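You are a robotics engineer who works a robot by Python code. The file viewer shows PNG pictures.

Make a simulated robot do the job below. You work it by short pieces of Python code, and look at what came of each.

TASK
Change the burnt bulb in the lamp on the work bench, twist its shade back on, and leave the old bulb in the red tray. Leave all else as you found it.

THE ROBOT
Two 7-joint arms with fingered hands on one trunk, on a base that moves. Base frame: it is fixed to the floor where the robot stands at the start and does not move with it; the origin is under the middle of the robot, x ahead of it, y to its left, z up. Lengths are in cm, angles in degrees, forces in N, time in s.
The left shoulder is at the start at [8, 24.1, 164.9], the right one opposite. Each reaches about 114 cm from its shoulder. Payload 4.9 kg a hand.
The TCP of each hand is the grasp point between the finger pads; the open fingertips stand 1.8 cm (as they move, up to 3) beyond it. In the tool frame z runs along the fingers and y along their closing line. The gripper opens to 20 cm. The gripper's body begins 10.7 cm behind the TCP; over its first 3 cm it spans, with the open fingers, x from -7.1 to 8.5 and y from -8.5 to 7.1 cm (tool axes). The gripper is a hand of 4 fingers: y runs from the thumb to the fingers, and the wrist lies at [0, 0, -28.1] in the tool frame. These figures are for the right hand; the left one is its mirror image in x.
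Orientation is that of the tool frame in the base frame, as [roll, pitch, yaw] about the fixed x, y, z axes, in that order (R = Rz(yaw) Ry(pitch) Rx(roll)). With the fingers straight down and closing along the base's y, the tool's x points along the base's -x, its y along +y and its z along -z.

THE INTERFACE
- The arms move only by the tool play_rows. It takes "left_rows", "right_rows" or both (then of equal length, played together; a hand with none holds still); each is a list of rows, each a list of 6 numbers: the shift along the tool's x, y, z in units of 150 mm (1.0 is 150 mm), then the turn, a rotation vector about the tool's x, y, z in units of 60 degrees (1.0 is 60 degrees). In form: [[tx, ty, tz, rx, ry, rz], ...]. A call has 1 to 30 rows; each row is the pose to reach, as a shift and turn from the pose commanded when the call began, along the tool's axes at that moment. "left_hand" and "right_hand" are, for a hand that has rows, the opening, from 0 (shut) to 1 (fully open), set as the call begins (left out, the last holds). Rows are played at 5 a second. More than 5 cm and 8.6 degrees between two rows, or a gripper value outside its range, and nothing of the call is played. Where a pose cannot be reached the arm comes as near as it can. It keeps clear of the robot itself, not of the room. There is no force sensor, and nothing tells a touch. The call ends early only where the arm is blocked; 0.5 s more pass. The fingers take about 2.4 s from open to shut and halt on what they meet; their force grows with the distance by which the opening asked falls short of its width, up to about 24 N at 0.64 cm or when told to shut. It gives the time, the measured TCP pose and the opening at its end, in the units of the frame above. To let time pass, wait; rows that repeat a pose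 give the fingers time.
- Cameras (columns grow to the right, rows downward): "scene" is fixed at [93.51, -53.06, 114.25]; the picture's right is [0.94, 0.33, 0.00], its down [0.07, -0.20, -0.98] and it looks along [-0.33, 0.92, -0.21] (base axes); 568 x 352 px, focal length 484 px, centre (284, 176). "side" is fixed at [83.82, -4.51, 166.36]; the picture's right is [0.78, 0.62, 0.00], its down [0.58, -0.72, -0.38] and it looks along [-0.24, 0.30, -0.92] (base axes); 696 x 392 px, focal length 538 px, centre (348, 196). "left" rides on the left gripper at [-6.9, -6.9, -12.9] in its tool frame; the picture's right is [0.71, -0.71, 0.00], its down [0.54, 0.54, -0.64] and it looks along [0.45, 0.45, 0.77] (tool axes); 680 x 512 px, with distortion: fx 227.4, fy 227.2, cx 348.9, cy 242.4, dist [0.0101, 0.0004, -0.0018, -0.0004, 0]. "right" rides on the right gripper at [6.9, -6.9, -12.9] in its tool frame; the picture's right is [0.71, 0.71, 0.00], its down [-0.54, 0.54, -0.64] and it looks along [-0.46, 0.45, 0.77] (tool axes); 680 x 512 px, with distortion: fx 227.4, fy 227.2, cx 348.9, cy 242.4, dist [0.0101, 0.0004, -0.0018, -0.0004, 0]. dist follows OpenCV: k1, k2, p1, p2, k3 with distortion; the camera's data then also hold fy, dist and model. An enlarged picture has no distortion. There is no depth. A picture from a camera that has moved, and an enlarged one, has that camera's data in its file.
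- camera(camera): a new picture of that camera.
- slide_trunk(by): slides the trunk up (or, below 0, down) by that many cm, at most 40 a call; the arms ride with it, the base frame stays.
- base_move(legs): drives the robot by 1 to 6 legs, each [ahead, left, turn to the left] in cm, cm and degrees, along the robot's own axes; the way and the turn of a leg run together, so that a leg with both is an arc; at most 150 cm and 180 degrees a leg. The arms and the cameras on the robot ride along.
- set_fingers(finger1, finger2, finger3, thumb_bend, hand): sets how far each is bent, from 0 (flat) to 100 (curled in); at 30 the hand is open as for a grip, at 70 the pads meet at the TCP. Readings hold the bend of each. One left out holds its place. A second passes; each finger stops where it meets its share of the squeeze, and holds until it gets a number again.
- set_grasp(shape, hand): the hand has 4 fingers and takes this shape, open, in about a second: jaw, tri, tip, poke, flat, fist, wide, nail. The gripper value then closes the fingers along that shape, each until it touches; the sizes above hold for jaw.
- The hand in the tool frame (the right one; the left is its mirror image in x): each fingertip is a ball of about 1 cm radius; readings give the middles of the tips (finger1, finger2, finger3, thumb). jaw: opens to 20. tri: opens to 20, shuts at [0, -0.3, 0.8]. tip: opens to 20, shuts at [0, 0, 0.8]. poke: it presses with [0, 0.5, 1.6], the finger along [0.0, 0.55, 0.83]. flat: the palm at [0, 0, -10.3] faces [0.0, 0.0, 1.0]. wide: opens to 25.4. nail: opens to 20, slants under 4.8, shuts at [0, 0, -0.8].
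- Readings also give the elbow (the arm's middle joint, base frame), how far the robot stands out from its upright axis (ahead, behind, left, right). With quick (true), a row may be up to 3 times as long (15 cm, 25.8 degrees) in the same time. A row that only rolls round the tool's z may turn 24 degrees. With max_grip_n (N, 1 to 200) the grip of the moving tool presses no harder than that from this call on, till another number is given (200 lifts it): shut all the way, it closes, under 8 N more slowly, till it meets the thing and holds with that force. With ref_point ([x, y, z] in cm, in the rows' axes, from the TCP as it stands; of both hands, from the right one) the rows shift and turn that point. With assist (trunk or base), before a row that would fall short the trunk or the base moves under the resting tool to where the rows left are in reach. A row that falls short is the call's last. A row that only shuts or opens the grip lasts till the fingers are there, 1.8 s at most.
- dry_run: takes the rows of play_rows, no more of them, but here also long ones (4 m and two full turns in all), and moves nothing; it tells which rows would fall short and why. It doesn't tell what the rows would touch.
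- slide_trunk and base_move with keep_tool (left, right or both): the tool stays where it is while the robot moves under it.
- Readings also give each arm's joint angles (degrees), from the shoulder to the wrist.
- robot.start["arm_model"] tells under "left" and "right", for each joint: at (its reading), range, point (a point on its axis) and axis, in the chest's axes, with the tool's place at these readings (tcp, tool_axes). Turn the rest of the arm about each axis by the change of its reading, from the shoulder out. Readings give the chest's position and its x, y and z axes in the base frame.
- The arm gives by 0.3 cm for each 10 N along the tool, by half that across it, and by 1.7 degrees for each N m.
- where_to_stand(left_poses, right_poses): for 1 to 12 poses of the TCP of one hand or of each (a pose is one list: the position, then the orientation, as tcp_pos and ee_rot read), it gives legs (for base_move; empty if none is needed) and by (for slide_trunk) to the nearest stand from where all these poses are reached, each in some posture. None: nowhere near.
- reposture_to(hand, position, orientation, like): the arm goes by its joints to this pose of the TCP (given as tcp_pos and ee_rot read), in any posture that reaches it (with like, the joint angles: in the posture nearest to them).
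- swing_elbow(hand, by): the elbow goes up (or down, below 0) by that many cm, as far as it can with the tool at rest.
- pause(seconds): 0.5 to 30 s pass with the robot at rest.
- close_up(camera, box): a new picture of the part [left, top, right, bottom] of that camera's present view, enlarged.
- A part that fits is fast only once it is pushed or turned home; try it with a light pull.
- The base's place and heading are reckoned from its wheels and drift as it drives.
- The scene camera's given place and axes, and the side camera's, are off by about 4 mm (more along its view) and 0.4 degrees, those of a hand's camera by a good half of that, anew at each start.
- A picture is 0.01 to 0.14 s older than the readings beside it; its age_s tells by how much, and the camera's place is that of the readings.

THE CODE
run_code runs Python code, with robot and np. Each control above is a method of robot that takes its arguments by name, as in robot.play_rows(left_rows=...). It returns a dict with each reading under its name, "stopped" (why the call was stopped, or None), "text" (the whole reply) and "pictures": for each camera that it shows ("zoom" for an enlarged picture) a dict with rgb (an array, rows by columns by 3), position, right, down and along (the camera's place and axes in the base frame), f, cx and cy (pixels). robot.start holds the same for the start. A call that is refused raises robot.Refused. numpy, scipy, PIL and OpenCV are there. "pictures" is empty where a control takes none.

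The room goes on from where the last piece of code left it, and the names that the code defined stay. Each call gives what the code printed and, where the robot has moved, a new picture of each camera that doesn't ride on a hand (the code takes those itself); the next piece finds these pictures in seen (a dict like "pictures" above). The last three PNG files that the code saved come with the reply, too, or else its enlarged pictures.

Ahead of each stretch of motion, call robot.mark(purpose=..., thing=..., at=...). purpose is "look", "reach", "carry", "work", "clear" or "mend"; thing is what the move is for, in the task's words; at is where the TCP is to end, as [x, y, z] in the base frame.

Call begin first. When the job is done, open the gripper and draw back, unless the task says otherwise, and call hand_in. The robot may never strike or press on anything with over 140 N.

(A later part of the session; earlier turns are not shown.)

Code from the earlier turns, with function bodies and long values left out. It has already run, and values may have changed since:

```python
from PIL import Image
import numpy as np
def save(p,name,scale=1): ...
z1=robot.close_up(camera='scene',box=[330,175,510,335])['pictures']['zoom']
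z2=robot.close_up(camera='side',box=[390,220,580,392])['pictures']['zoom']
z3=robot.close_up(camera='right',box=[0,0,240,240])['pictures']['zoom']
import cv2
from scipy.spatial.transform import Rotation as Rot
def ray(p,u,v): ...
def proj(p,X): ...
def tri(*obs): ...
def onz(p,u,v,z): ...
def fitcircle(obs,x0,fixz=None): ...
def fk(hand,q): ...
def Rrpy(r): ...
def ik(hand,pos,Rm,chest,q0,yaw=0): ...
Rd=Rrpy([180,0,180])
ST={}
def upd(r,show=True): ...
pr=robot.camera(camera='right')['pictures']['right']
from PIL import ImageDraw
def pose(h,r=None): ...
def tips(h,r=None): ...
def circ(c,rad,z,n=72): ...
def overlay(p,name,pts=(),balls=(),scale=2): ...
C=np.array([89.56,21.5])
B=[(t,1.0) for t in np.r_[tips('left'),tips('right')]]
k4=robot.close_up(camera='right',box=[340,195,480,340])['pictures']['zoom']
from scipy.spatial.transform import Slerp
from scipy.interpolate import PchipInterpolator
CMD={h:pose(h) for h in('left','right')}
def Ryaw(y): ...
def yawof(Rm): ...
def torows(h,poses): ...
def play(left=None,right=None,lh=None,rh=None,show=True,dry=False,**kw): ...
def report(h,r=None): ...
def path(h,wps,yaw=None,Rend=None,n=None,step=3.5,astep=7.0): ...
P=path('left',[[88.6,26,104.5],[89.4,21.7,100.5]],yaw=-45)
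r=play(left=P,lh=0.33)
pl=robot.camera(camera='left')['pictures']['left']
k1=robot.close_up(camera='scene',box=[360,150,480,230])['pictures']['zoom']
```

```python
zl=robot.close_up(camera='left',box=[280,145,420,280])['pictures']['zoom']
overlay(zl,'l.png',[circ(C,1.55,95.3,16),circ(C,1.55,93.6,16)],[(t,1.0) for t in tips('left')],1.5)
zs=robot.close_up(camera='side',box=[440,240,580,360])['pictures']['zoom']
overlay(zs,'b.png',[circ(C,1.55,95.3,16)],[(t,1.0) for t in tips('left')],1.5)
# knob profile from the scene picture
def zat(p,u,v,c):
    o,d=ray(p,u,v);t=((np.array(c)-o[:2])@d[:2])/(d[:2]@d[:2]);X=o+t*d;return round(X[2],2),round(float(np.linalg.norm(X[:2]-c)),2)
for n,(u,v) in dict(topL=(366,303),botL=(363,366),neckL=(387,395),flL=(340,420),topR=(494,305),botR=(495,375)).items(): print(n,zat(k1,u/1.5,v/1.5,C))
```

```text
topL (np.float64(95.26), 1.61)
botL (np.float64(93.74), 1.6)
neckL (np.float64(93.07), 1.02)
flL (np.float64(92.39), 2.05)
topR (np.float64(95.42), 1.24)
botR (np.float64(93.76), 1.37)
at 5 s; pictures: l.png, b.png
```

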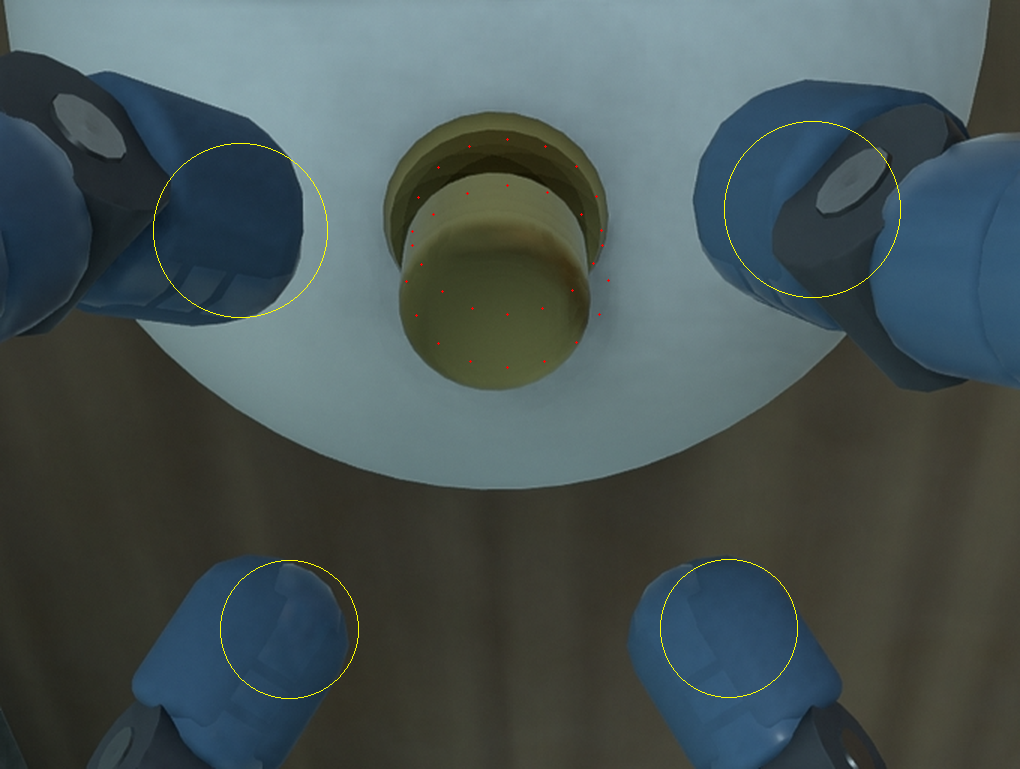

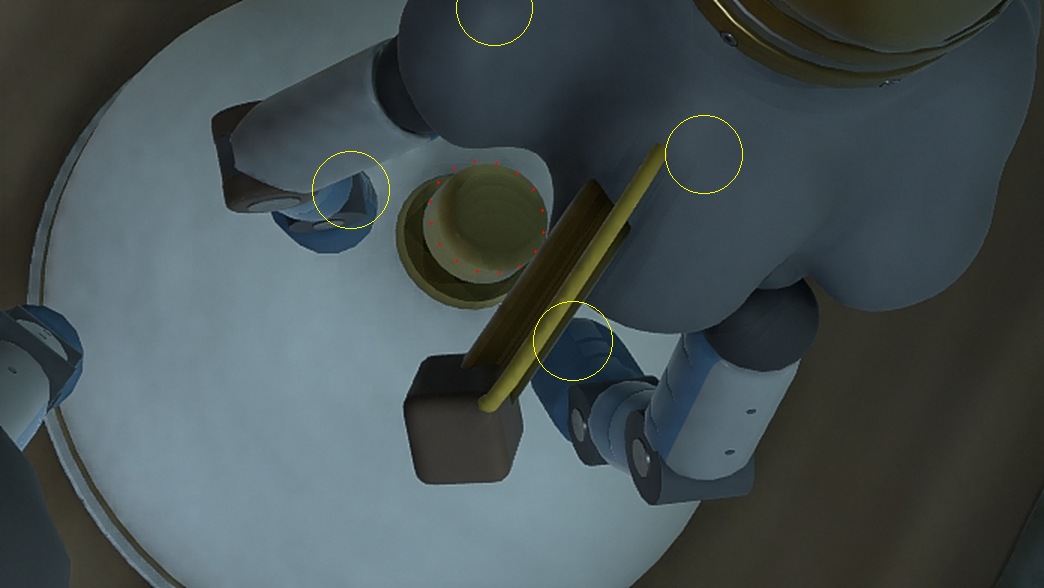

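```python
CMD['left']=(pose('left')[0],CMD['left'][1])
robot.mark(purpose='reach',thing='lamp shade knob',at=[89.5,21.95,95.2])
r=play(left=path('left',[[89.5,21.95,95.2]],n=4),lh=0.25)
r=play(left=[CMD['left']]*2,lh=0.0)
print(r['left_fingertips'],r['left_bend'])
zl0=robot.close_up(camera='left',box=[250,110,450,300])['pictures']['zoom'];save(zl0,'l.png',1.3)
sc0=robot.close_up(camera='scene',box=[330,175,510,335])['pictures']['zoom'];save(sc0,'a.png',1.5)
sd0=robot.close_up(camera='side',box=[390,220,580,392])['pictures']['zoom']
rr0=robot.close_up(camera='right',box=[340,195,480,340])['pictures']['zoom']
k1=robot.close_up(camera='scene',box=[380,170,460,230])['pictures']['zoom'];save(k1,'b.png',1.3)
```

```text
t=6.4 stop=None left pos [89.52 21.83 95.19] rot [  0.1  -0.  -45.1] err [ 0.02 -0.12 -0.01] [ 0.1 -0.1 -0.1] w 4.86 q [-2.7, 15.9, -6.4, 80.6, 1.7, -96.2, 54.3] chest z 164.9
t=7.9 stop=None left pos [89.35 21.89 95.01] rot [  0.    0.1 -45.1] err [-0.15 -0.06 -0.19] [ 0.1  0.1 -0.1] w 2.34 q [-2.7, 15.9, -6.4, 80.5, 1.7, -96.2, 54.3] chest z 164.9
[[-2.22, 0.04, 0.8], [0.04, 2.11, 0.8], [2.0, -0.1, 0.87], [0.02, -2.18, 0.87]] [65.0, 65.0, 66.0, 65.0]
at 8 s; pictures: scene, side, l.png, a.png, b.png
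```

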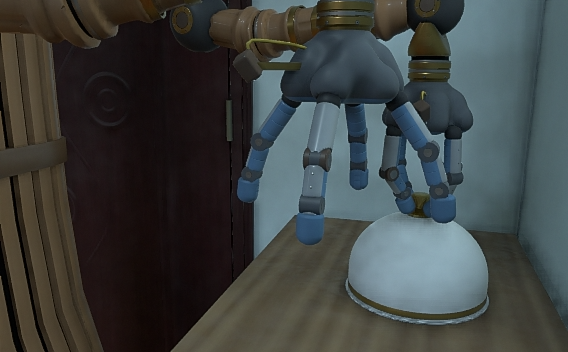

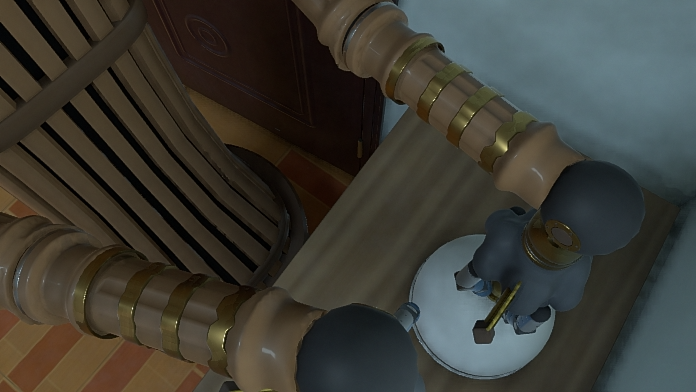

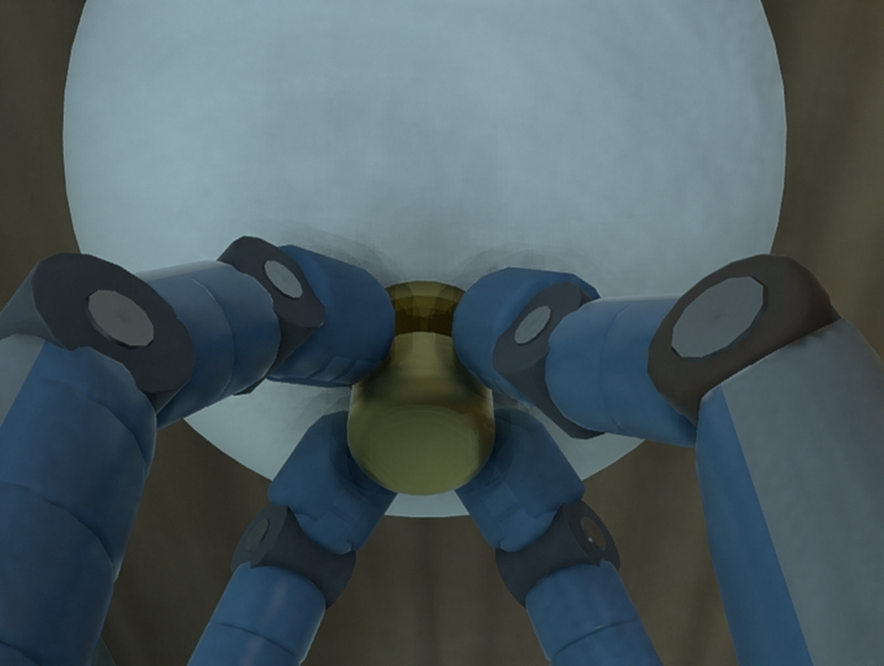

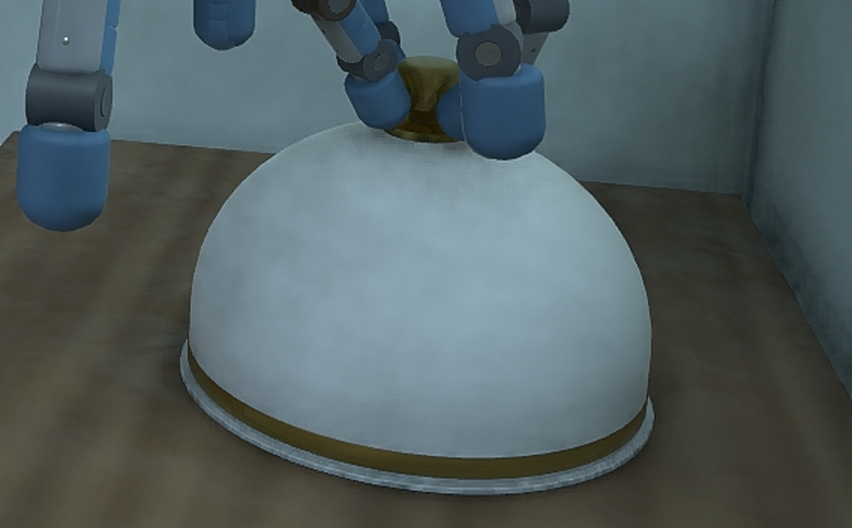

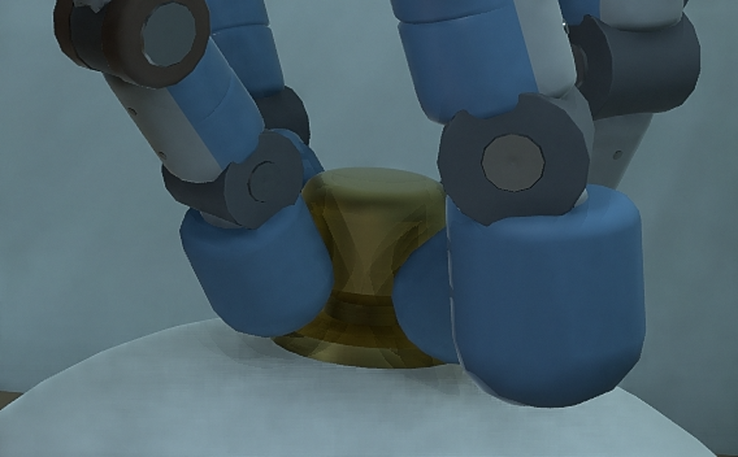

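```python
def twist(h,y0,y1,dz=0,per=8.0,pos=None):
    p0=np.array(CMD[h][0] if pos is None else pos);n=max(1,int(np.ceil(abs(y1-y0)/per)))
    return [(p0+[0,0,dz*i/n],Ryaw(y0+(y1-y0)*i/n)) for i in range(1,n+1)]
def enh(p,s1=2,s2=25,g=12):
    a=np.asarray(p['rgb']).astype(np.float32).mean(2)
    return np.clip(128+g*(cv2.GaussianBlur(a,(0,0),s1)-cv2.GaussianBlur(a,(0,0),s2)),0,255).astype(np.uint8)
robot.mark(purpose='work',thing='lamp shade',at=[89.5,21.95,95.2])
r=play(left=twist('left',-45,-15,per=6))
print(r['left_fingertips'],r['left_bend'])
zl1=robot.close_up(camera='left',box=[250,110,450,300])['pictures']['zoom']
sc1=robot.close_up(camera='scene',box=[330,175,510,335])['pictures']['zoom'];save(sc1,'a.png',1.5)
sd1=robot.close_up(camera='side',box=[390,220,580,392])['pictures']['zoom']
Image.fromarray(np.hstack([enh(zl0),enh(zl1)])).save('l.png')
Image.fromarray(np.hstack([enh(sc0),enh(sc1)])).save('b.png')
```

```text
t=9.4 stop=None left pos [89.25 22.02 95.05] rot [ -0.1  -0.1 -14.9] err [-0.25  0.07 -0.15] [-0.1 -0.1  0.1] w 2.31 q [-6.0, 15.8, -2.0, 80.6, 0.6, -96.2, 83.3] chest z 164.78
[[-2.32, -0.12, 0.82], [-0.05, 2.13, 0.78], [1.91, 0.06, 0.7], [-0.03, -2.16, 0.91]] [65.0, 65.0, 67.0, 65.0]
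at 9 s; pictures: scene, side, a.png, l.png, b.png
```

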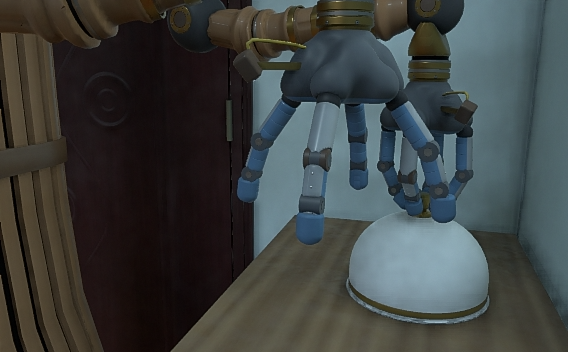

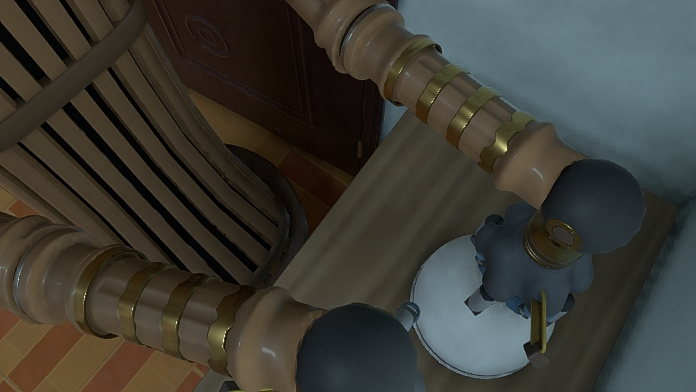

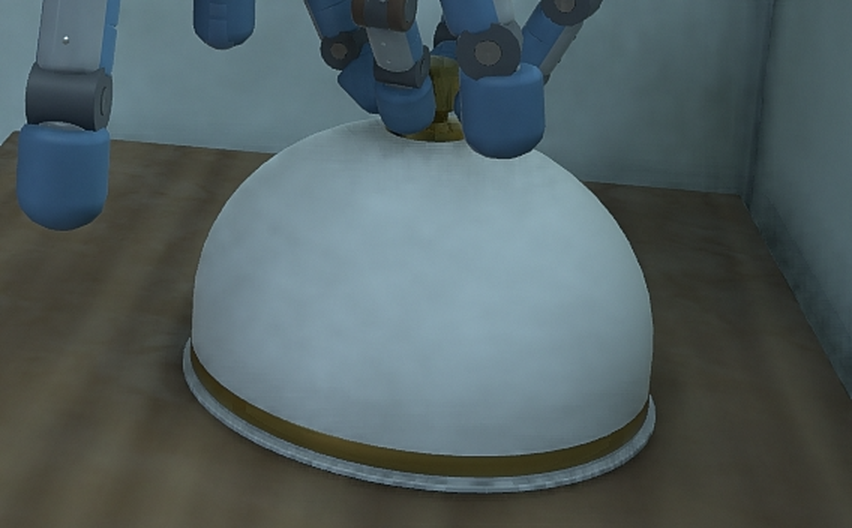

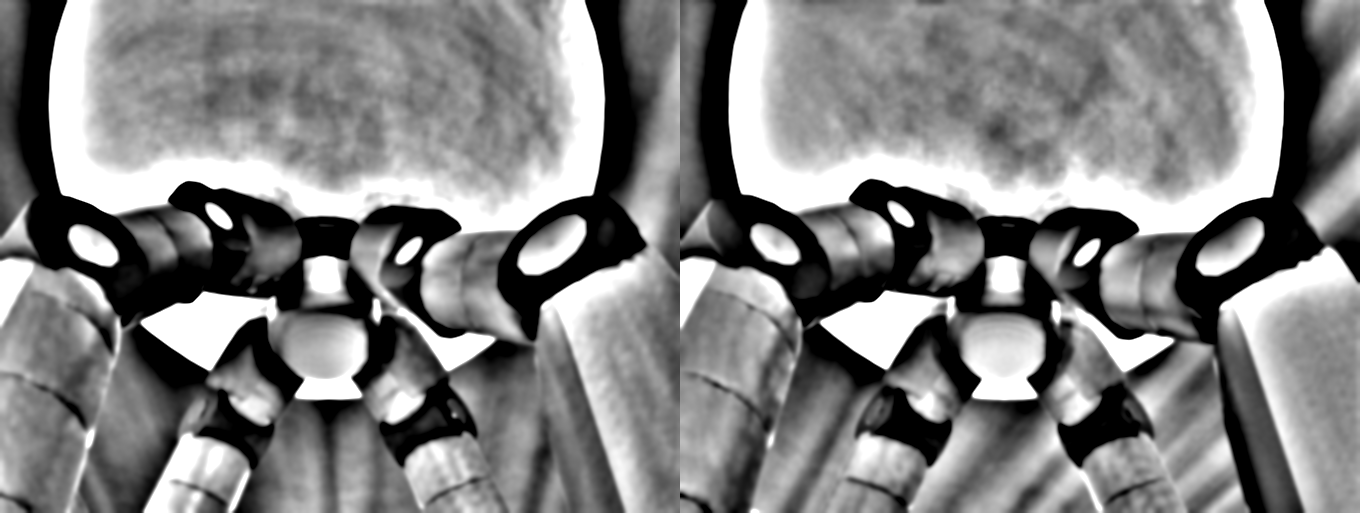

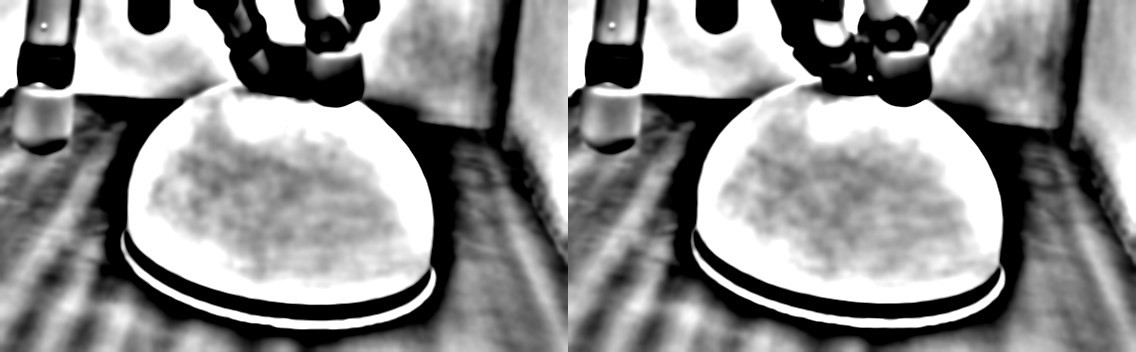

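```python
def sample(p,X):
    uv=proj(p,X.reshape(-1,3)).reshape(X.shape[0],X.shape[1],2).astype(np.float32)
    return cv2.remap(np.asarray(p['rgb']).astype(np.float32).mean(2),uv[...,0],uv[...,1],cv2.INTER_LINEAR)
def unwrap(p,c,a0,a1,dz=0):
    a=np.radians(np.arange(a0,a1,0.25))
    prof=[(10.7*np.cos(t),82.6+9.8*np.sin(t)) for t in np.radians(np.linspace(58,0,150))]
    X=np.array([[[c[0]+r*np.cos(x),c[1]+r*np.sin(x),z+dz] for x in a] for r,z in prof])
    return sample(p,X)
def hp(a,s1=2,s2=14): return cv2.GaussianBlur(a,(0,0),s1)-cv2.GaussianBlur(a,(0,0),s2)
def shiftcorr(A,B,m=160):
    out=[]
    for s in range(-m,m+1):
        a=A[:,max(0,-s):A.shape[1]-max(0,s)];b=B[:,max(0,s):B.shape[1]-max(0,-s)]
        out.append(np.corrcoef(a.ravel(),b.ravel())[0,1])
    out=np.array(out);i=out.argmax();return (i-m)*0.25,out[i].round(2),out[m].round(2)
Cs=np.array([89.42,21.5])
U0=hp(unwrap(sc0,Cs,-145,-30));U1=hp(unwrap(sc1,Cs,-145,-30))
print(shiftcorr(U0[40:-10,15:-15],U1[40:-10,15:-15]))
Image.fromarray(np.clip(128+60*np.vstack([U0,U1]),0,255).astype(np.uint8)).resize((1000,650)).save('a.png')
a0=Image.fromarray(sc0['rgb']).crop((110,220,450,340)).resize((1360,480),Image.LANCZOS);a1=Image.fromarray(sc1['rgb']).crop((110,220,450,340)).resize((1360,480),Image.LANCZOS)
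Image.fromarray(np.clip(np.vstack([np.array(a0),np.array(a1)])*1.6,0,255).astype(np.uint8)).save('b.png')
d=np.asarray(sc1['rgb']).astype(float).mean(2)-np.asarray(sc0['rgb']).astype(float).mean(2)
d2=np.asarray(sd1['rgb']).astype(float).mean(2)-np.asarray(sd0['rgb']).astype(float).mean(2)
Image.fromarray(np.clip(128+5*np.hstack([np.pad(d,((0,40),(0,0))),d2]),0,255).astype(np.uint8)).save('c.png')
```

```text
(np.float64(0.5), np.float64(0.75), np.float64(0.75))
at 9 s; pictures: a.png, b.png, c.png
```

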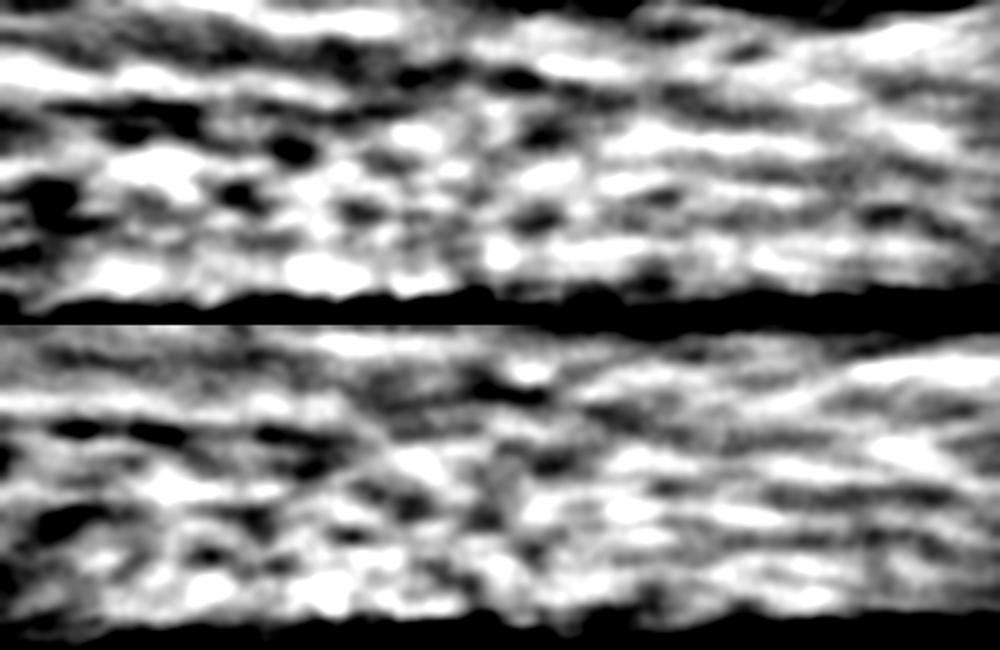

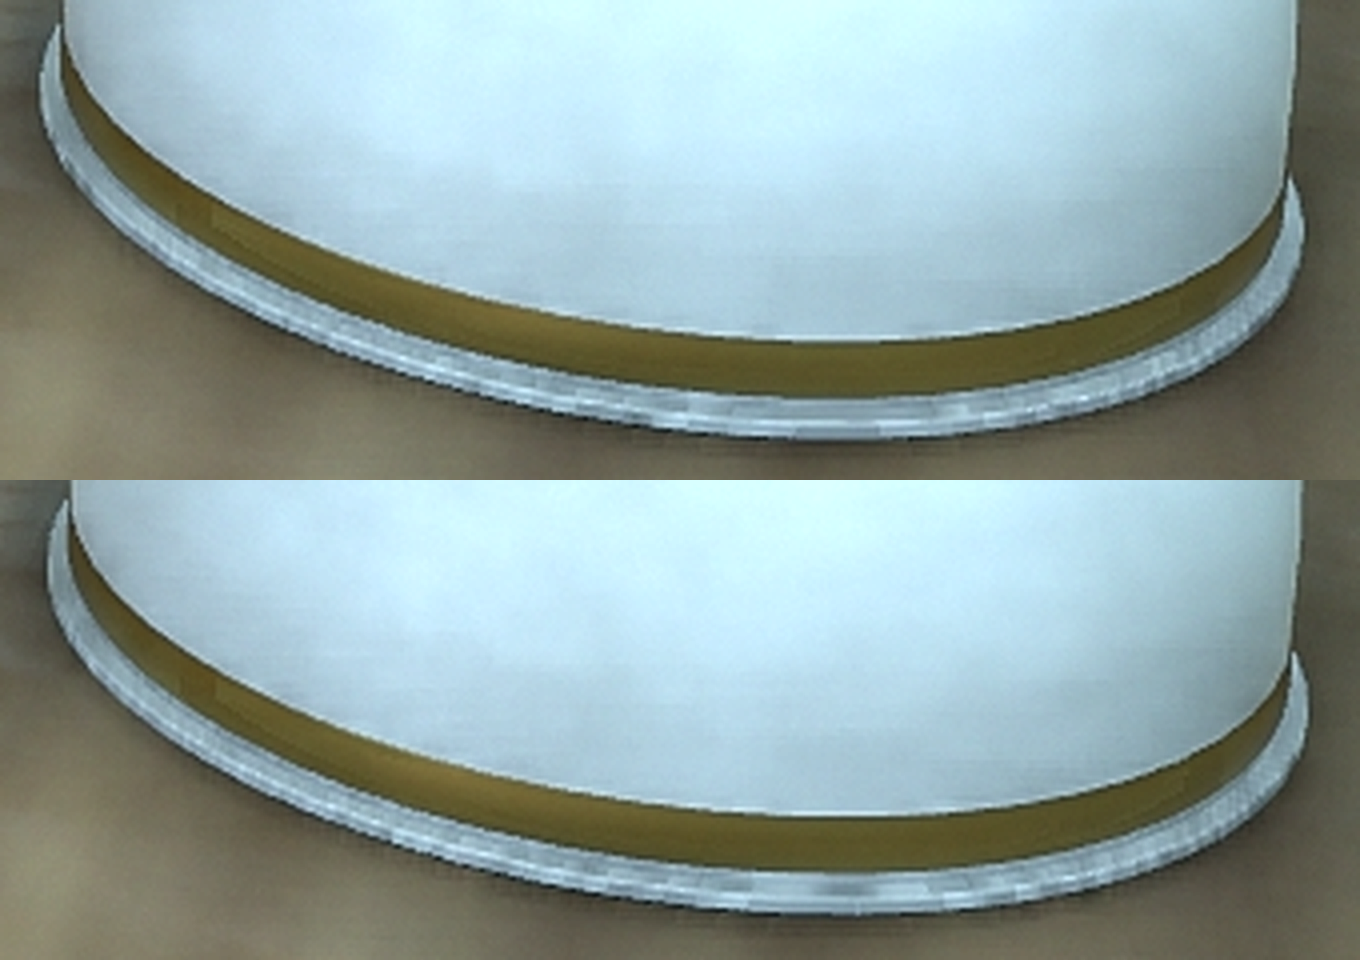

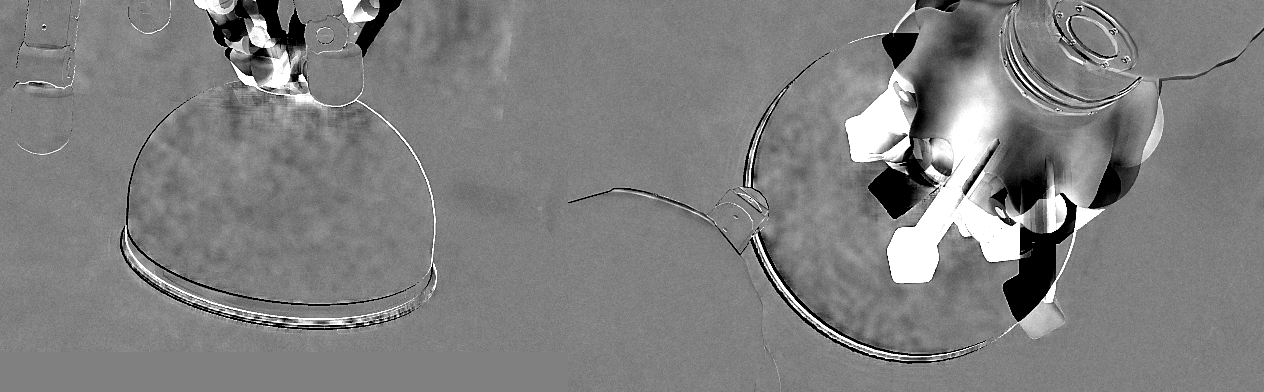

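```python
import matplotlib
```

```text
Traceback (most recent call last):
  File "code13", line 2, in <module>
    import matplotlib
ModuleNotFoundError: No module named 'matplotlib'
at 9 s; pictures: none, as the robot has not moved
```

```python
def curve(A,B,m=200):
    out=[]
    for s in range(-m,m+1):
        a=A[:,max(0,-s):A.shape[1]-max(0,s)];b=B[:,max(0,s):B.shape[1]-max(0,-s)]
        out.append(np.corrcoef(a.ravel(),b.ravel())[0,1])
    return np.array(out)
def peaks(o,m=200,k=4):
    i=[j for j in range(1,len(o)-1) if o[j]>o[j-1] and o[j]>=o[j+1]];i.sort(key=lambda j:-o[j]);return [((j-m)*0.25,round(float(o[j]),2)) for j in i[:k]]
def hpx(a,s1=2,s2=14):
    b=cv2.GaussianBlur(a,(0,0),s1);return b-cv2.GaussianBlur(b,(0,0),sigmaX=s2,sigmaY=0.1)
U0=hpx(unwrap(sc0,Cs,-145,-30));U1=hpx(unwrap(sc1,Cs+[0.1,0.1],-145,-30))
print('dome',peaks(curve(U0[40:-25,15:-15],U1[40:-25,15:-15])))
V0=hpx(unwrap(sd0,C,-190,-90));V1=hpx(unwrap(sd1,C+[0.1,0.1],-190,-90))
print('dome side',peaks(curve(V0[40:-45,15:-15],V1[40:-45,15:-15])))
def rimwrap(p,c,a0,a1):
    a=np.radians(np.arange(a0,a1,0.25))
    X=np.array([[[c[0]+11.0*np.cos(x),c[1]+11.0*np.sin(x),z] for x in a] for z in np.linspace(81.8,79.0,56)])
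    return sample(p,X)
W0=rimwrap(sc0,Cs,-155,-20);W1=rimwrap(sc1,Cs+[0.1,0.1],-155,-20)
Image.fromarray(np.clip(2*np.vstack([W0,W1]),0,255).astype(np.uint8)).resize((1300,400)).save('a.png')
rr1=robot.close_up(camera='right',box=[340,195,480,340])['pictures']['zoom']
Image.fromarray(np.hstack([rr0['rgb'],rr1['rgb']])).save('b.png')
zz=robot.close_up(camera='scene',box=[375,295,465,340])['pictures']['zoom'];Image.fromarray(np.clip(zz['rgb']*1.7,0,255).astype(np.uint8)).resize((1136,704),Image.LANCZOS).save('c.png')
```

```text
dome [(-0.25, 0.6), (49.25, 0.28), (-47.5, 0.26), (21.25, 0.26)]
dome side [(-0.5, 0.27), (10.75, 0.14), (-14.25, 0.13), (44.0, 0.09)]
at 9 s; pictures: a.png, b.png, c.png
```

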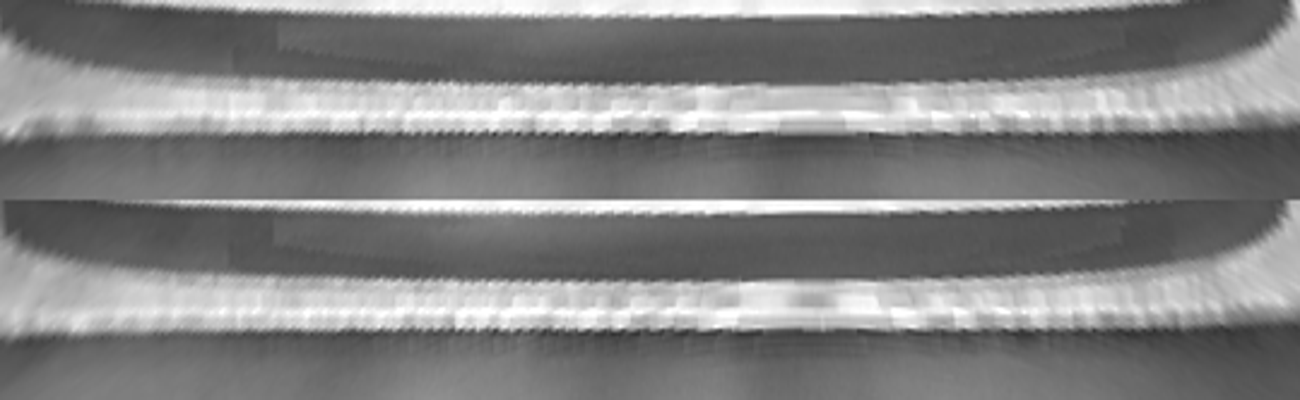

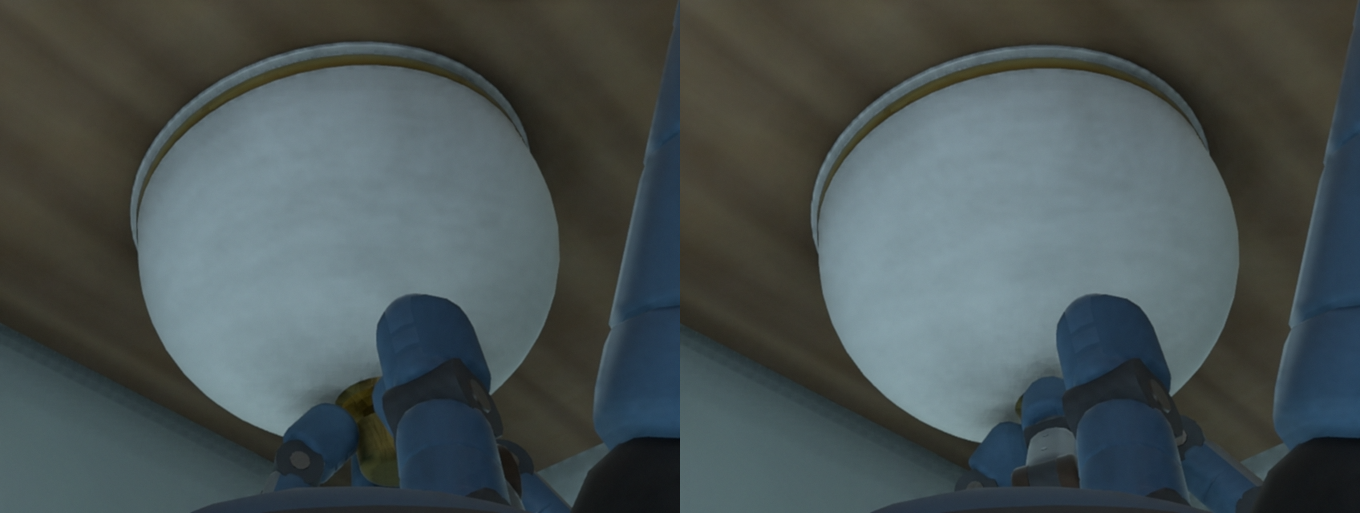

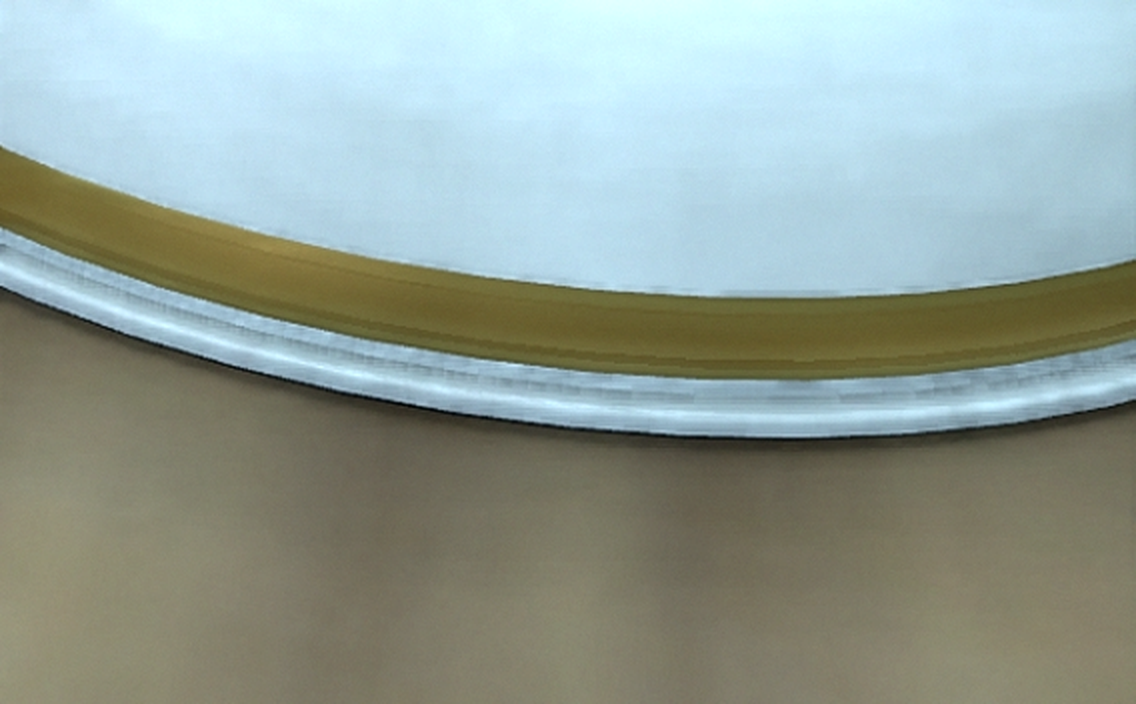

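```python
def edgeprof(p,c,rad,z,a0,a1,mode='r',w=0.35,sign=-1,da=0.25):
    a=np.radians(np.arange(a0,a1,da));s=np.linspace(-w,w,71)
    if mode=='r': X=np.array([[[c[0]+(rad+t)*np.cos(x),c[1]+(rad+t)*np.sin(x),z] for x in a] for t in s])
    else: X=np.array([[[c[0]+rad*np.cos(x),c[1]+rad*np.sin(x),z+t] for x in a] for t in s])
    I=cv2.GaussianBlur(sample(p,X),(0,0),sigmaX=1.0,sigmaY=2.5);G=sign*np.gradient(I,axis=0)
    e=[]
    for j in range(len(a)):
        g=G[:,j];i=int(np.argmax(g));lo,hi=max(0,i-8),min(len(s),i+9);ww=np.clip(g[lo:hi]-0.3*g[i],0,None);e.append((ww@s[lo:hi])/(ww.sum()+1e-9))
    return np.degrees(a),np.array(e)
def spec(a,e,Ns=range(20,130)):
    e=e-np.polyval(np.polyfit(a,e,5),a);e=np.clip(e,-0.05,0.05);wn=np.hanning(len(a));o={}
    for N in Ns:
        c=(e*wn*np.exp(-1j*N*np.radians(a))).sum()/wn.sum()*2;o[N]=c
    best=max(o,key=lambda k:abs(o[k]))
    return best,round(abs(o[best]),4),{N:(round(abs(o[N]),4),round(float((-np.degrees(np.angle(o[N]))/N)%(360/N)),2)) for N in (32,36,40,48,56,64,72) }
for n,p,c in(('z2',z2,C),('sd0',sd0,C),('sd1',sd1,C+[.1,.12])):
    a,e=edgeprof(p,c,11.07,80.08,-125,-50);print(n,'rim',e.mean().round(3),spec(a,e))
for n,p,c in(('z1',z1,Cs),('sc0',sc0,Cs),('sc1',sc1,Cs+[.1,.12])):
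    a,e=edgeprof(p,c,11.07,79.7,-140,-35,'z',0.45,1);print(n,'rim',e.mean().round(3),spec(a,e))
    a,e=edgeprof(p,c,10.6,81.75,-140,-35,'z',0.5,1);print(n,'band top',e.mean().round(3),spec(a,e))
for n,p,c in(('rr0',rr0,C+[-.3,.3]),('rr1',rr1,C+[-.2,.42])):
    a,e=edgeprof(p,c,11.07,79.7,-180,-60,'r',0.6,-1);print(n,'rim',e.mean().round(3),spec(a,e))
    a,e=edgeprof(p,c,10.6,81.75,-170,-70,'z',0.6,1);print(n,'band top',e.mean().round(3),spec(a,e))
```

```text
z2 rim -0.053 (58, np.float64(0.0084), {32: (np.float64(0.0014), 1.75), 36: (np.float64(0.0003), 7.2), 40: (np.float64(0.0006), 5.01), 48: (np.float64(0.0041), 5.0), 56: (np.float64(0.0079), 4.54), 64: (np.float64(0.0049), 4.78), 72: (np.float64(0.0031), 2.02)})
sd0 rim -0.053 (59, np.float64(0.0063), {32: (np.float64(0.0009), 8.06), 36: (np.float64(0.0023), 7.4), 40: (np.float64(0.0011), 7.26), 48: (np.float64(0.0021), 5.1), 56: (np.float64(0.0056), 4.39), 64: (np.float64(0.005), 4.48), 72: (np.float64(0.0016), 2.33)})
sd1 rim -0.113 (57, np.float64(0.0111), {32: (np.float64(0.0021), 6.3), 36: (np.float64(0.0014), 0.34), 40: (np.float64(0.0027), 9.0), 48: (np.float64(0.0014), 3.76), 56: (np.float64(0.0109), 2.37), 64: (np.float64(0.0033), 1.93), 72: (np.float64(0.0064), 2.89)})
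z1 rim 0.285 (69, np.float64(0.0032), {32: (np.float64(0.0016), 1.57), 36: (np.float64(0.0015), 3.63), 40: (np.float64(0.0016), 4.81), 48: (np.float64(0.0019), 1.23), 56: (np.float64(0.0027), 0.09), 64: (np.float64(0.0019), 3.32), 72: (np.float64(0.0024), 4.17)})
z1 band top -0.372 (82, np.float64(0.0027), {32: (np.float64(0.0013), 8.65), 36: (np.float64(0.0005), 0.35), 40: (np.float64(0.0007), 1.71), 48: (np.float64(0.0011), 1.53), 56: (np.float64(0.0023), 5.91), 64: (np.float64(0.001), 4.56), 72: (np.float64(0.0002), 0.67)})
sc0 rim 0.285 (123, np.float64(0.0028), {32: (np.float64(0.002), 1.77), 36: (np.float64(0.0019), 3.96), 40: (np.float64(0.0015), 5.38), 48: (np.float64(0.0018), 0.97), 56: (np.float64(0.0025), 0.14), 64: (np.float64(0.002), 3.16), 72: (np.float64(0.0025), 4.37)})
sc0 band top -0.371 (57, np.float64(0.0023), {32: (np.float64(0.0014), 8.16), 36: (np.float64(0.0001), 3.49), 40: (np.float64(0.0006), 3.42), 48: (np.float64(0.0009), 1.47), 56: (np.float64(0.0023), 5.9), 64: (np.float64(0.0013), 4.92), 72: (np.float64(0.0002), 4.72)})
sc1 rim 0.318 (56, np.float64(0.0054), {32: (np.float64(0.0011), 4.38), 36: (np.float64(0.0008), 3.19), 40: (np.float64(0.0005), 0.44), 48: (np.float64(0.0018), 0.95), 56: (np.float64(0.0054), 3.96), 64: (np.float64(0.0022), 5.05), 72: (np.float64(0.0012), 1.18)})
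sc1 band top -0.334 (56, np.float64(0.0043), {32: (np.float64(0.0016), 9.42), 36: (np.float64(0.002), 9.93), 40: (np.float64(0.0016), 2.04), 48: (np.float64(0.0006), 4.1), 56: (np.float64(0.0043), 5.5), 64: (np.float64(0.0015), 4.92), 72: (np.float64(0.002), 1.9)})
rr0 rim 0.051 (38, np.float64(0.0057), {32: (np.float64(0.0029), 3.63), 36: (np.float64(0.0048), 9.14), 40: (np.float64(0.0053), 4.58), 48: (np.float64(0.0018), 7.44), 56: (np.float64(0.0055), 3.99), 64: (np.float64(0.0029), 4.17), 72: (np.float64(0.0035), 0.16)})
rr0 band top -0.321 (30, np.float64(0.0212), {32: (np.float64(0.0148), 3.04), 36: (np.float64(0.0076), 5.64), 40: (np.float64(0.0082), 0.53), 48: (np.float64(0.0188), 1.08), 56: (np.float64(0.0037), 2.71), 64: (np.float64(0.0166), 0.13), 72: (np.float64(0.0126), 2.04)})
rr1 rim 0.011 (56, np.float64(0.0052), {32: (np.float64(0.0029), 5.98), 36: (np.float64(0.0017), 3.7), 40: (np.float64(0.0014), 1.09), 48: (np.float64(0.0032), 3.54), 56: (np.float64(0.0052), 2.54), 64: (np.float64(0.002), 5.19), 72: (np.float64(0.0027), 3.67)})
rr1 band top -0.323 (64, np.float64(0.0147), {32: (np.float64(0.0069), 0.28), 36: (np.float64(0.0087), 7.27), 40: (np.float64(0.0017), 6.16), 48: (np.float64(0.0072), 5.24), 56: (np.float64(0.012), 0.41), 64: (np.float64(0.0147), 2.65), 72: (np.float64(0.0073), 2.13)})
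at 9 s; pictures: none, as the robot has not moved
```

```python
robot.mark(purpose='work',thing='lamp shade',at=[89.5,21.95,95.9])
zA=robot.close_up(camera='scene',box=[335,265,505,340])['pictures']['zoom']
r=play(left=path('left',[CMD['left'][0]+[0,0,0.7]],n=3))
print(r['left_fingertips'],r['left_bend'])
zB=robot.close_up(camera='scene',box=[335,265,505,340])['pictures']['zoom']
Image.fromarray(np.clip(np.vstack([zA['rgb'],zB['rgb']])*1.5,0,255).astype(np.uint8)).resize((1000,1240),Image.LANCZOS).save('a.png')
```

```text
t=10.5 stop=None left pos [89.49 21.86 96.19] rot [ -0.1  -0.1 -14.9] err [-0.01 -0.09  0.29] [-0.1 -0.1  0.1] w 2.31 q [-6.0, 15.9, -2.0, 81.9, 0.6, -97.6, 83.4] chest z 164.78
[[-2.14, 0.18, 0.83], [0.24, 2.02, 0.81], [2.08, -0.11, 0.8], [-0.03, -2.16, 0.91]] [65.0, 65.0, 66.0, 65.0]
at 11 s; pictures: scene, side, a.png
```

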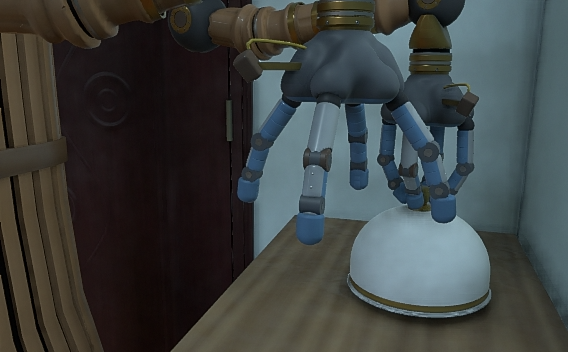

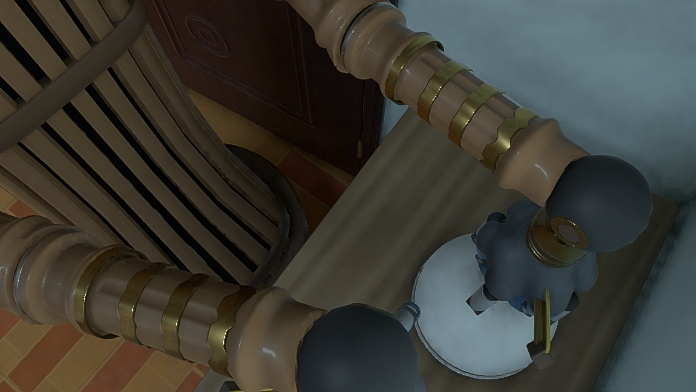

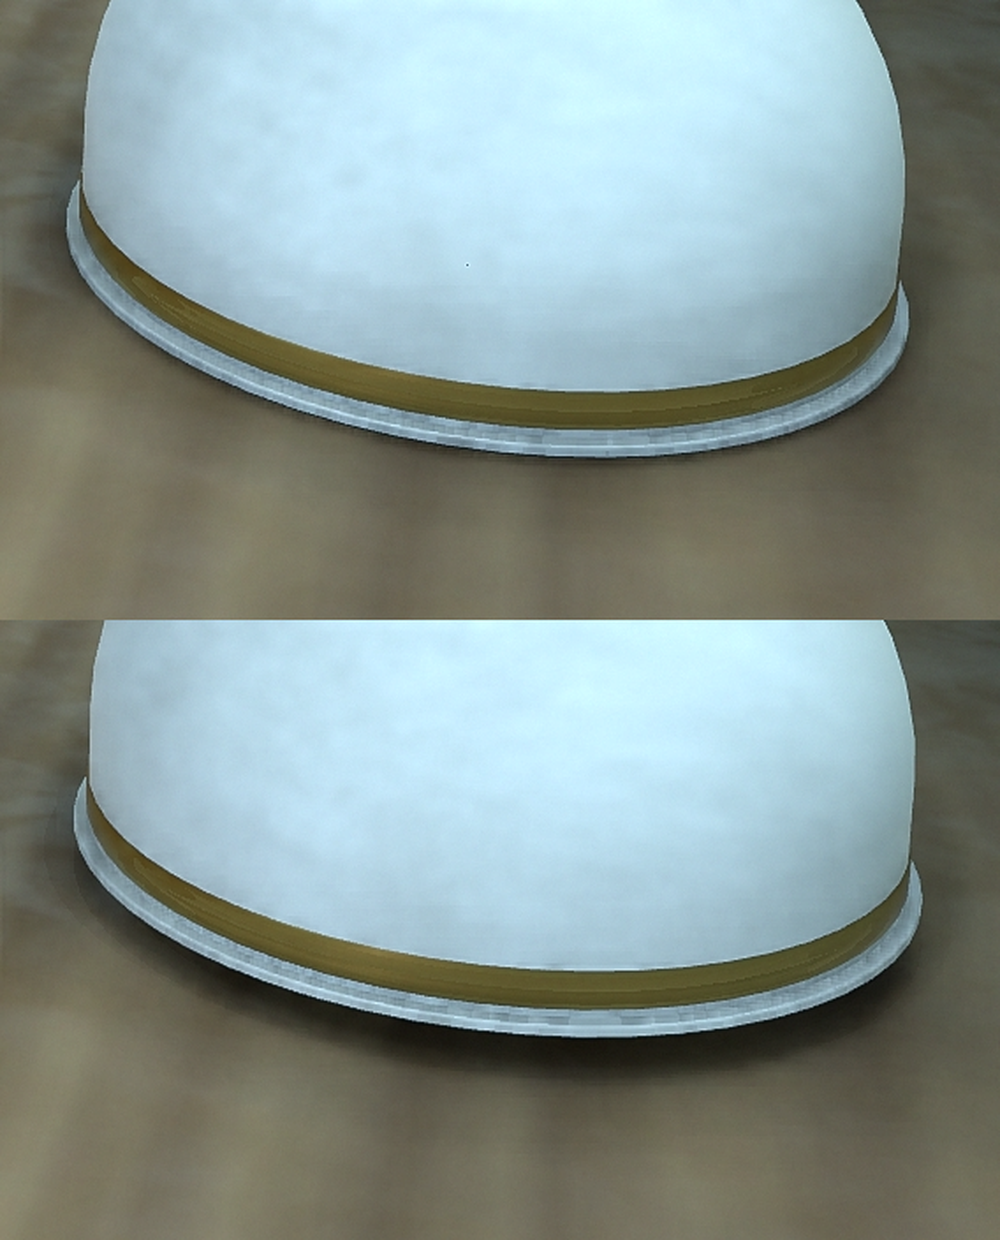

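```python
robot.mark(purpose='carry',thing='lamp shade',at=[89.5,21.95,101])
r=play(left=path('left',[[89.5,21.95,101.0]],n=5))
print(r['left_fingertips'],r['left_bend'])
zB=robot.close_up(camera='scene',box=[335,220,505,340])['pictures']['zoom']
Image.fromarray(np.clip(zB['rgb']*1.6,0,255).astype(np.uint8)).resize((1136,704),Image.LANCZOS).save('a.png')
```

```text
t=12.5 stop=None left pos [ 89.6   22.11 101.  ] rot [ -0.1  -0.1 -14.9] err [0.1  0.16 0.  ] [-0.1 -0.1  0.1] w 2.28 q [-6.0, 16.5, -1.8, 88.0, 0.5, -104.2, 83.1] chest z 164.78
[[-2.4, 0.07, 0.77], [-0.03, 2.09, 0.8], [2.12, -0.02, 0.78], [-0.03, -2.16, 0.91]] [65.0, 65.0, 66.0, 65.0]
at 13 s; pictures: scene, side, a.png
```

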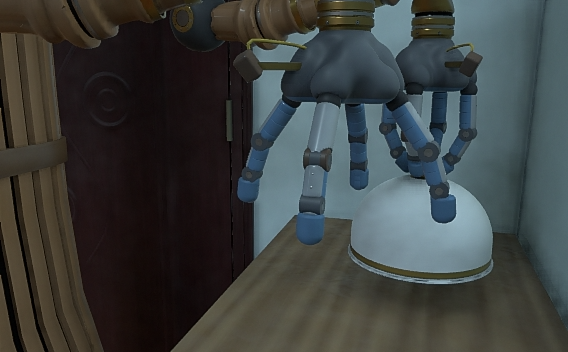

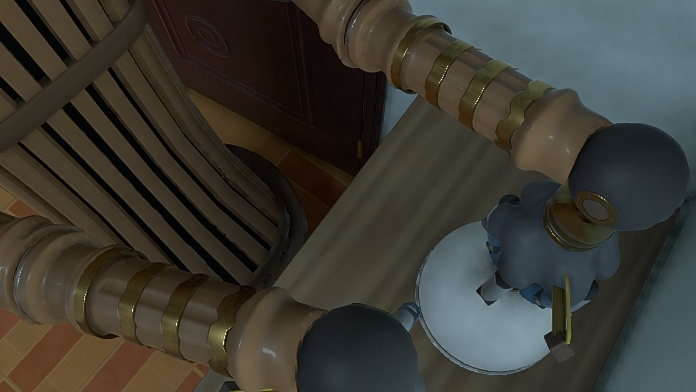

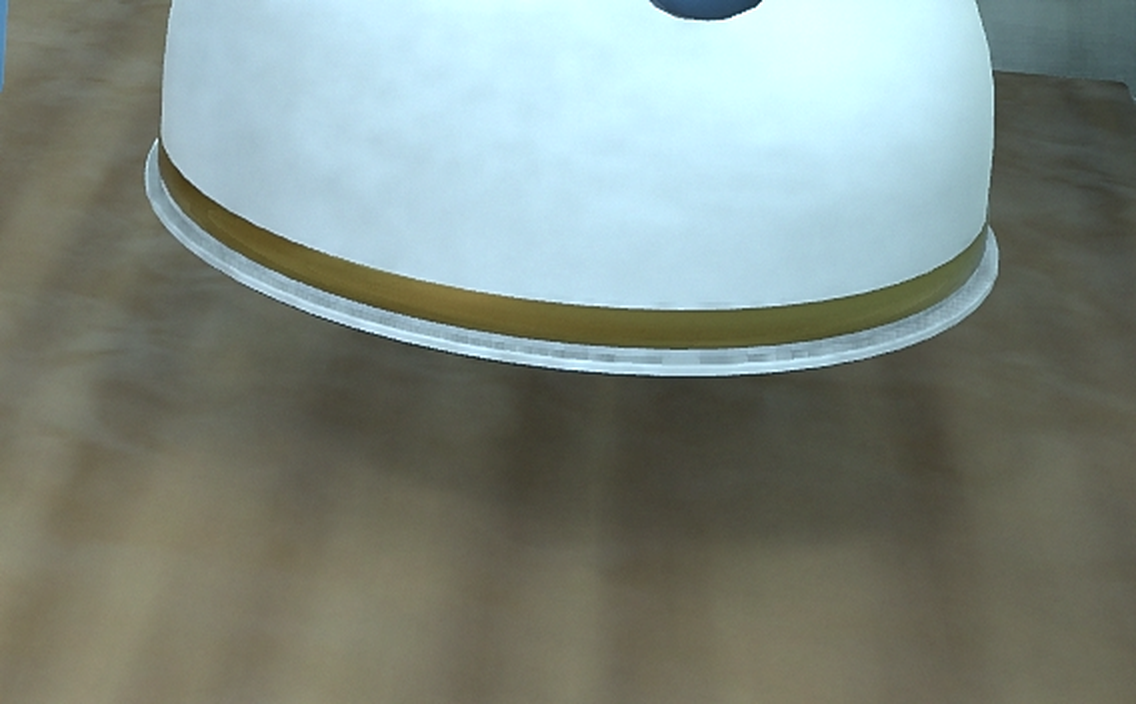

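```python
pr2=robot.camera(camera='right')['pictures']['right'];pl2=robot.camera(camera='left')['pictures']['left']
z4=robot.close_up(camera='right',box=[0,0,200,180])['pictures']['zoom']
save(z4,'a.png',1.5);save(pl2,'l.png',1.5)
def topdown(p,z,x0=50,x1=120,y0=-80,y1=60,s=8):
    ys=np.arange(y1,y0,-1/s);xs=np.arange(x1,x0,-1/s)
    X=np.stack(list(np.meshgrid(xs,ys,indexing='ij'))+[np.full((len(xs),len(ys)),z)],-1)
    uv=proj(p,X.reshape(-1,3)).reshape(len(xs),len(ys),2).astype(np.float32)
    bad=((X-p['position'])@p['along'])<=1;uv[bad]=-10
    return cv2.remap(np.asarray(p['rgb']),uv[...,0],uv[...,1],cv2.INTER_LINEAR)
Image.fromarray(np.vstack([topdown(z3,80),topdown(pr2,80)])).save('b.png')
```

```text
at 13 s; pictures: a.png, l.png, b.png
```

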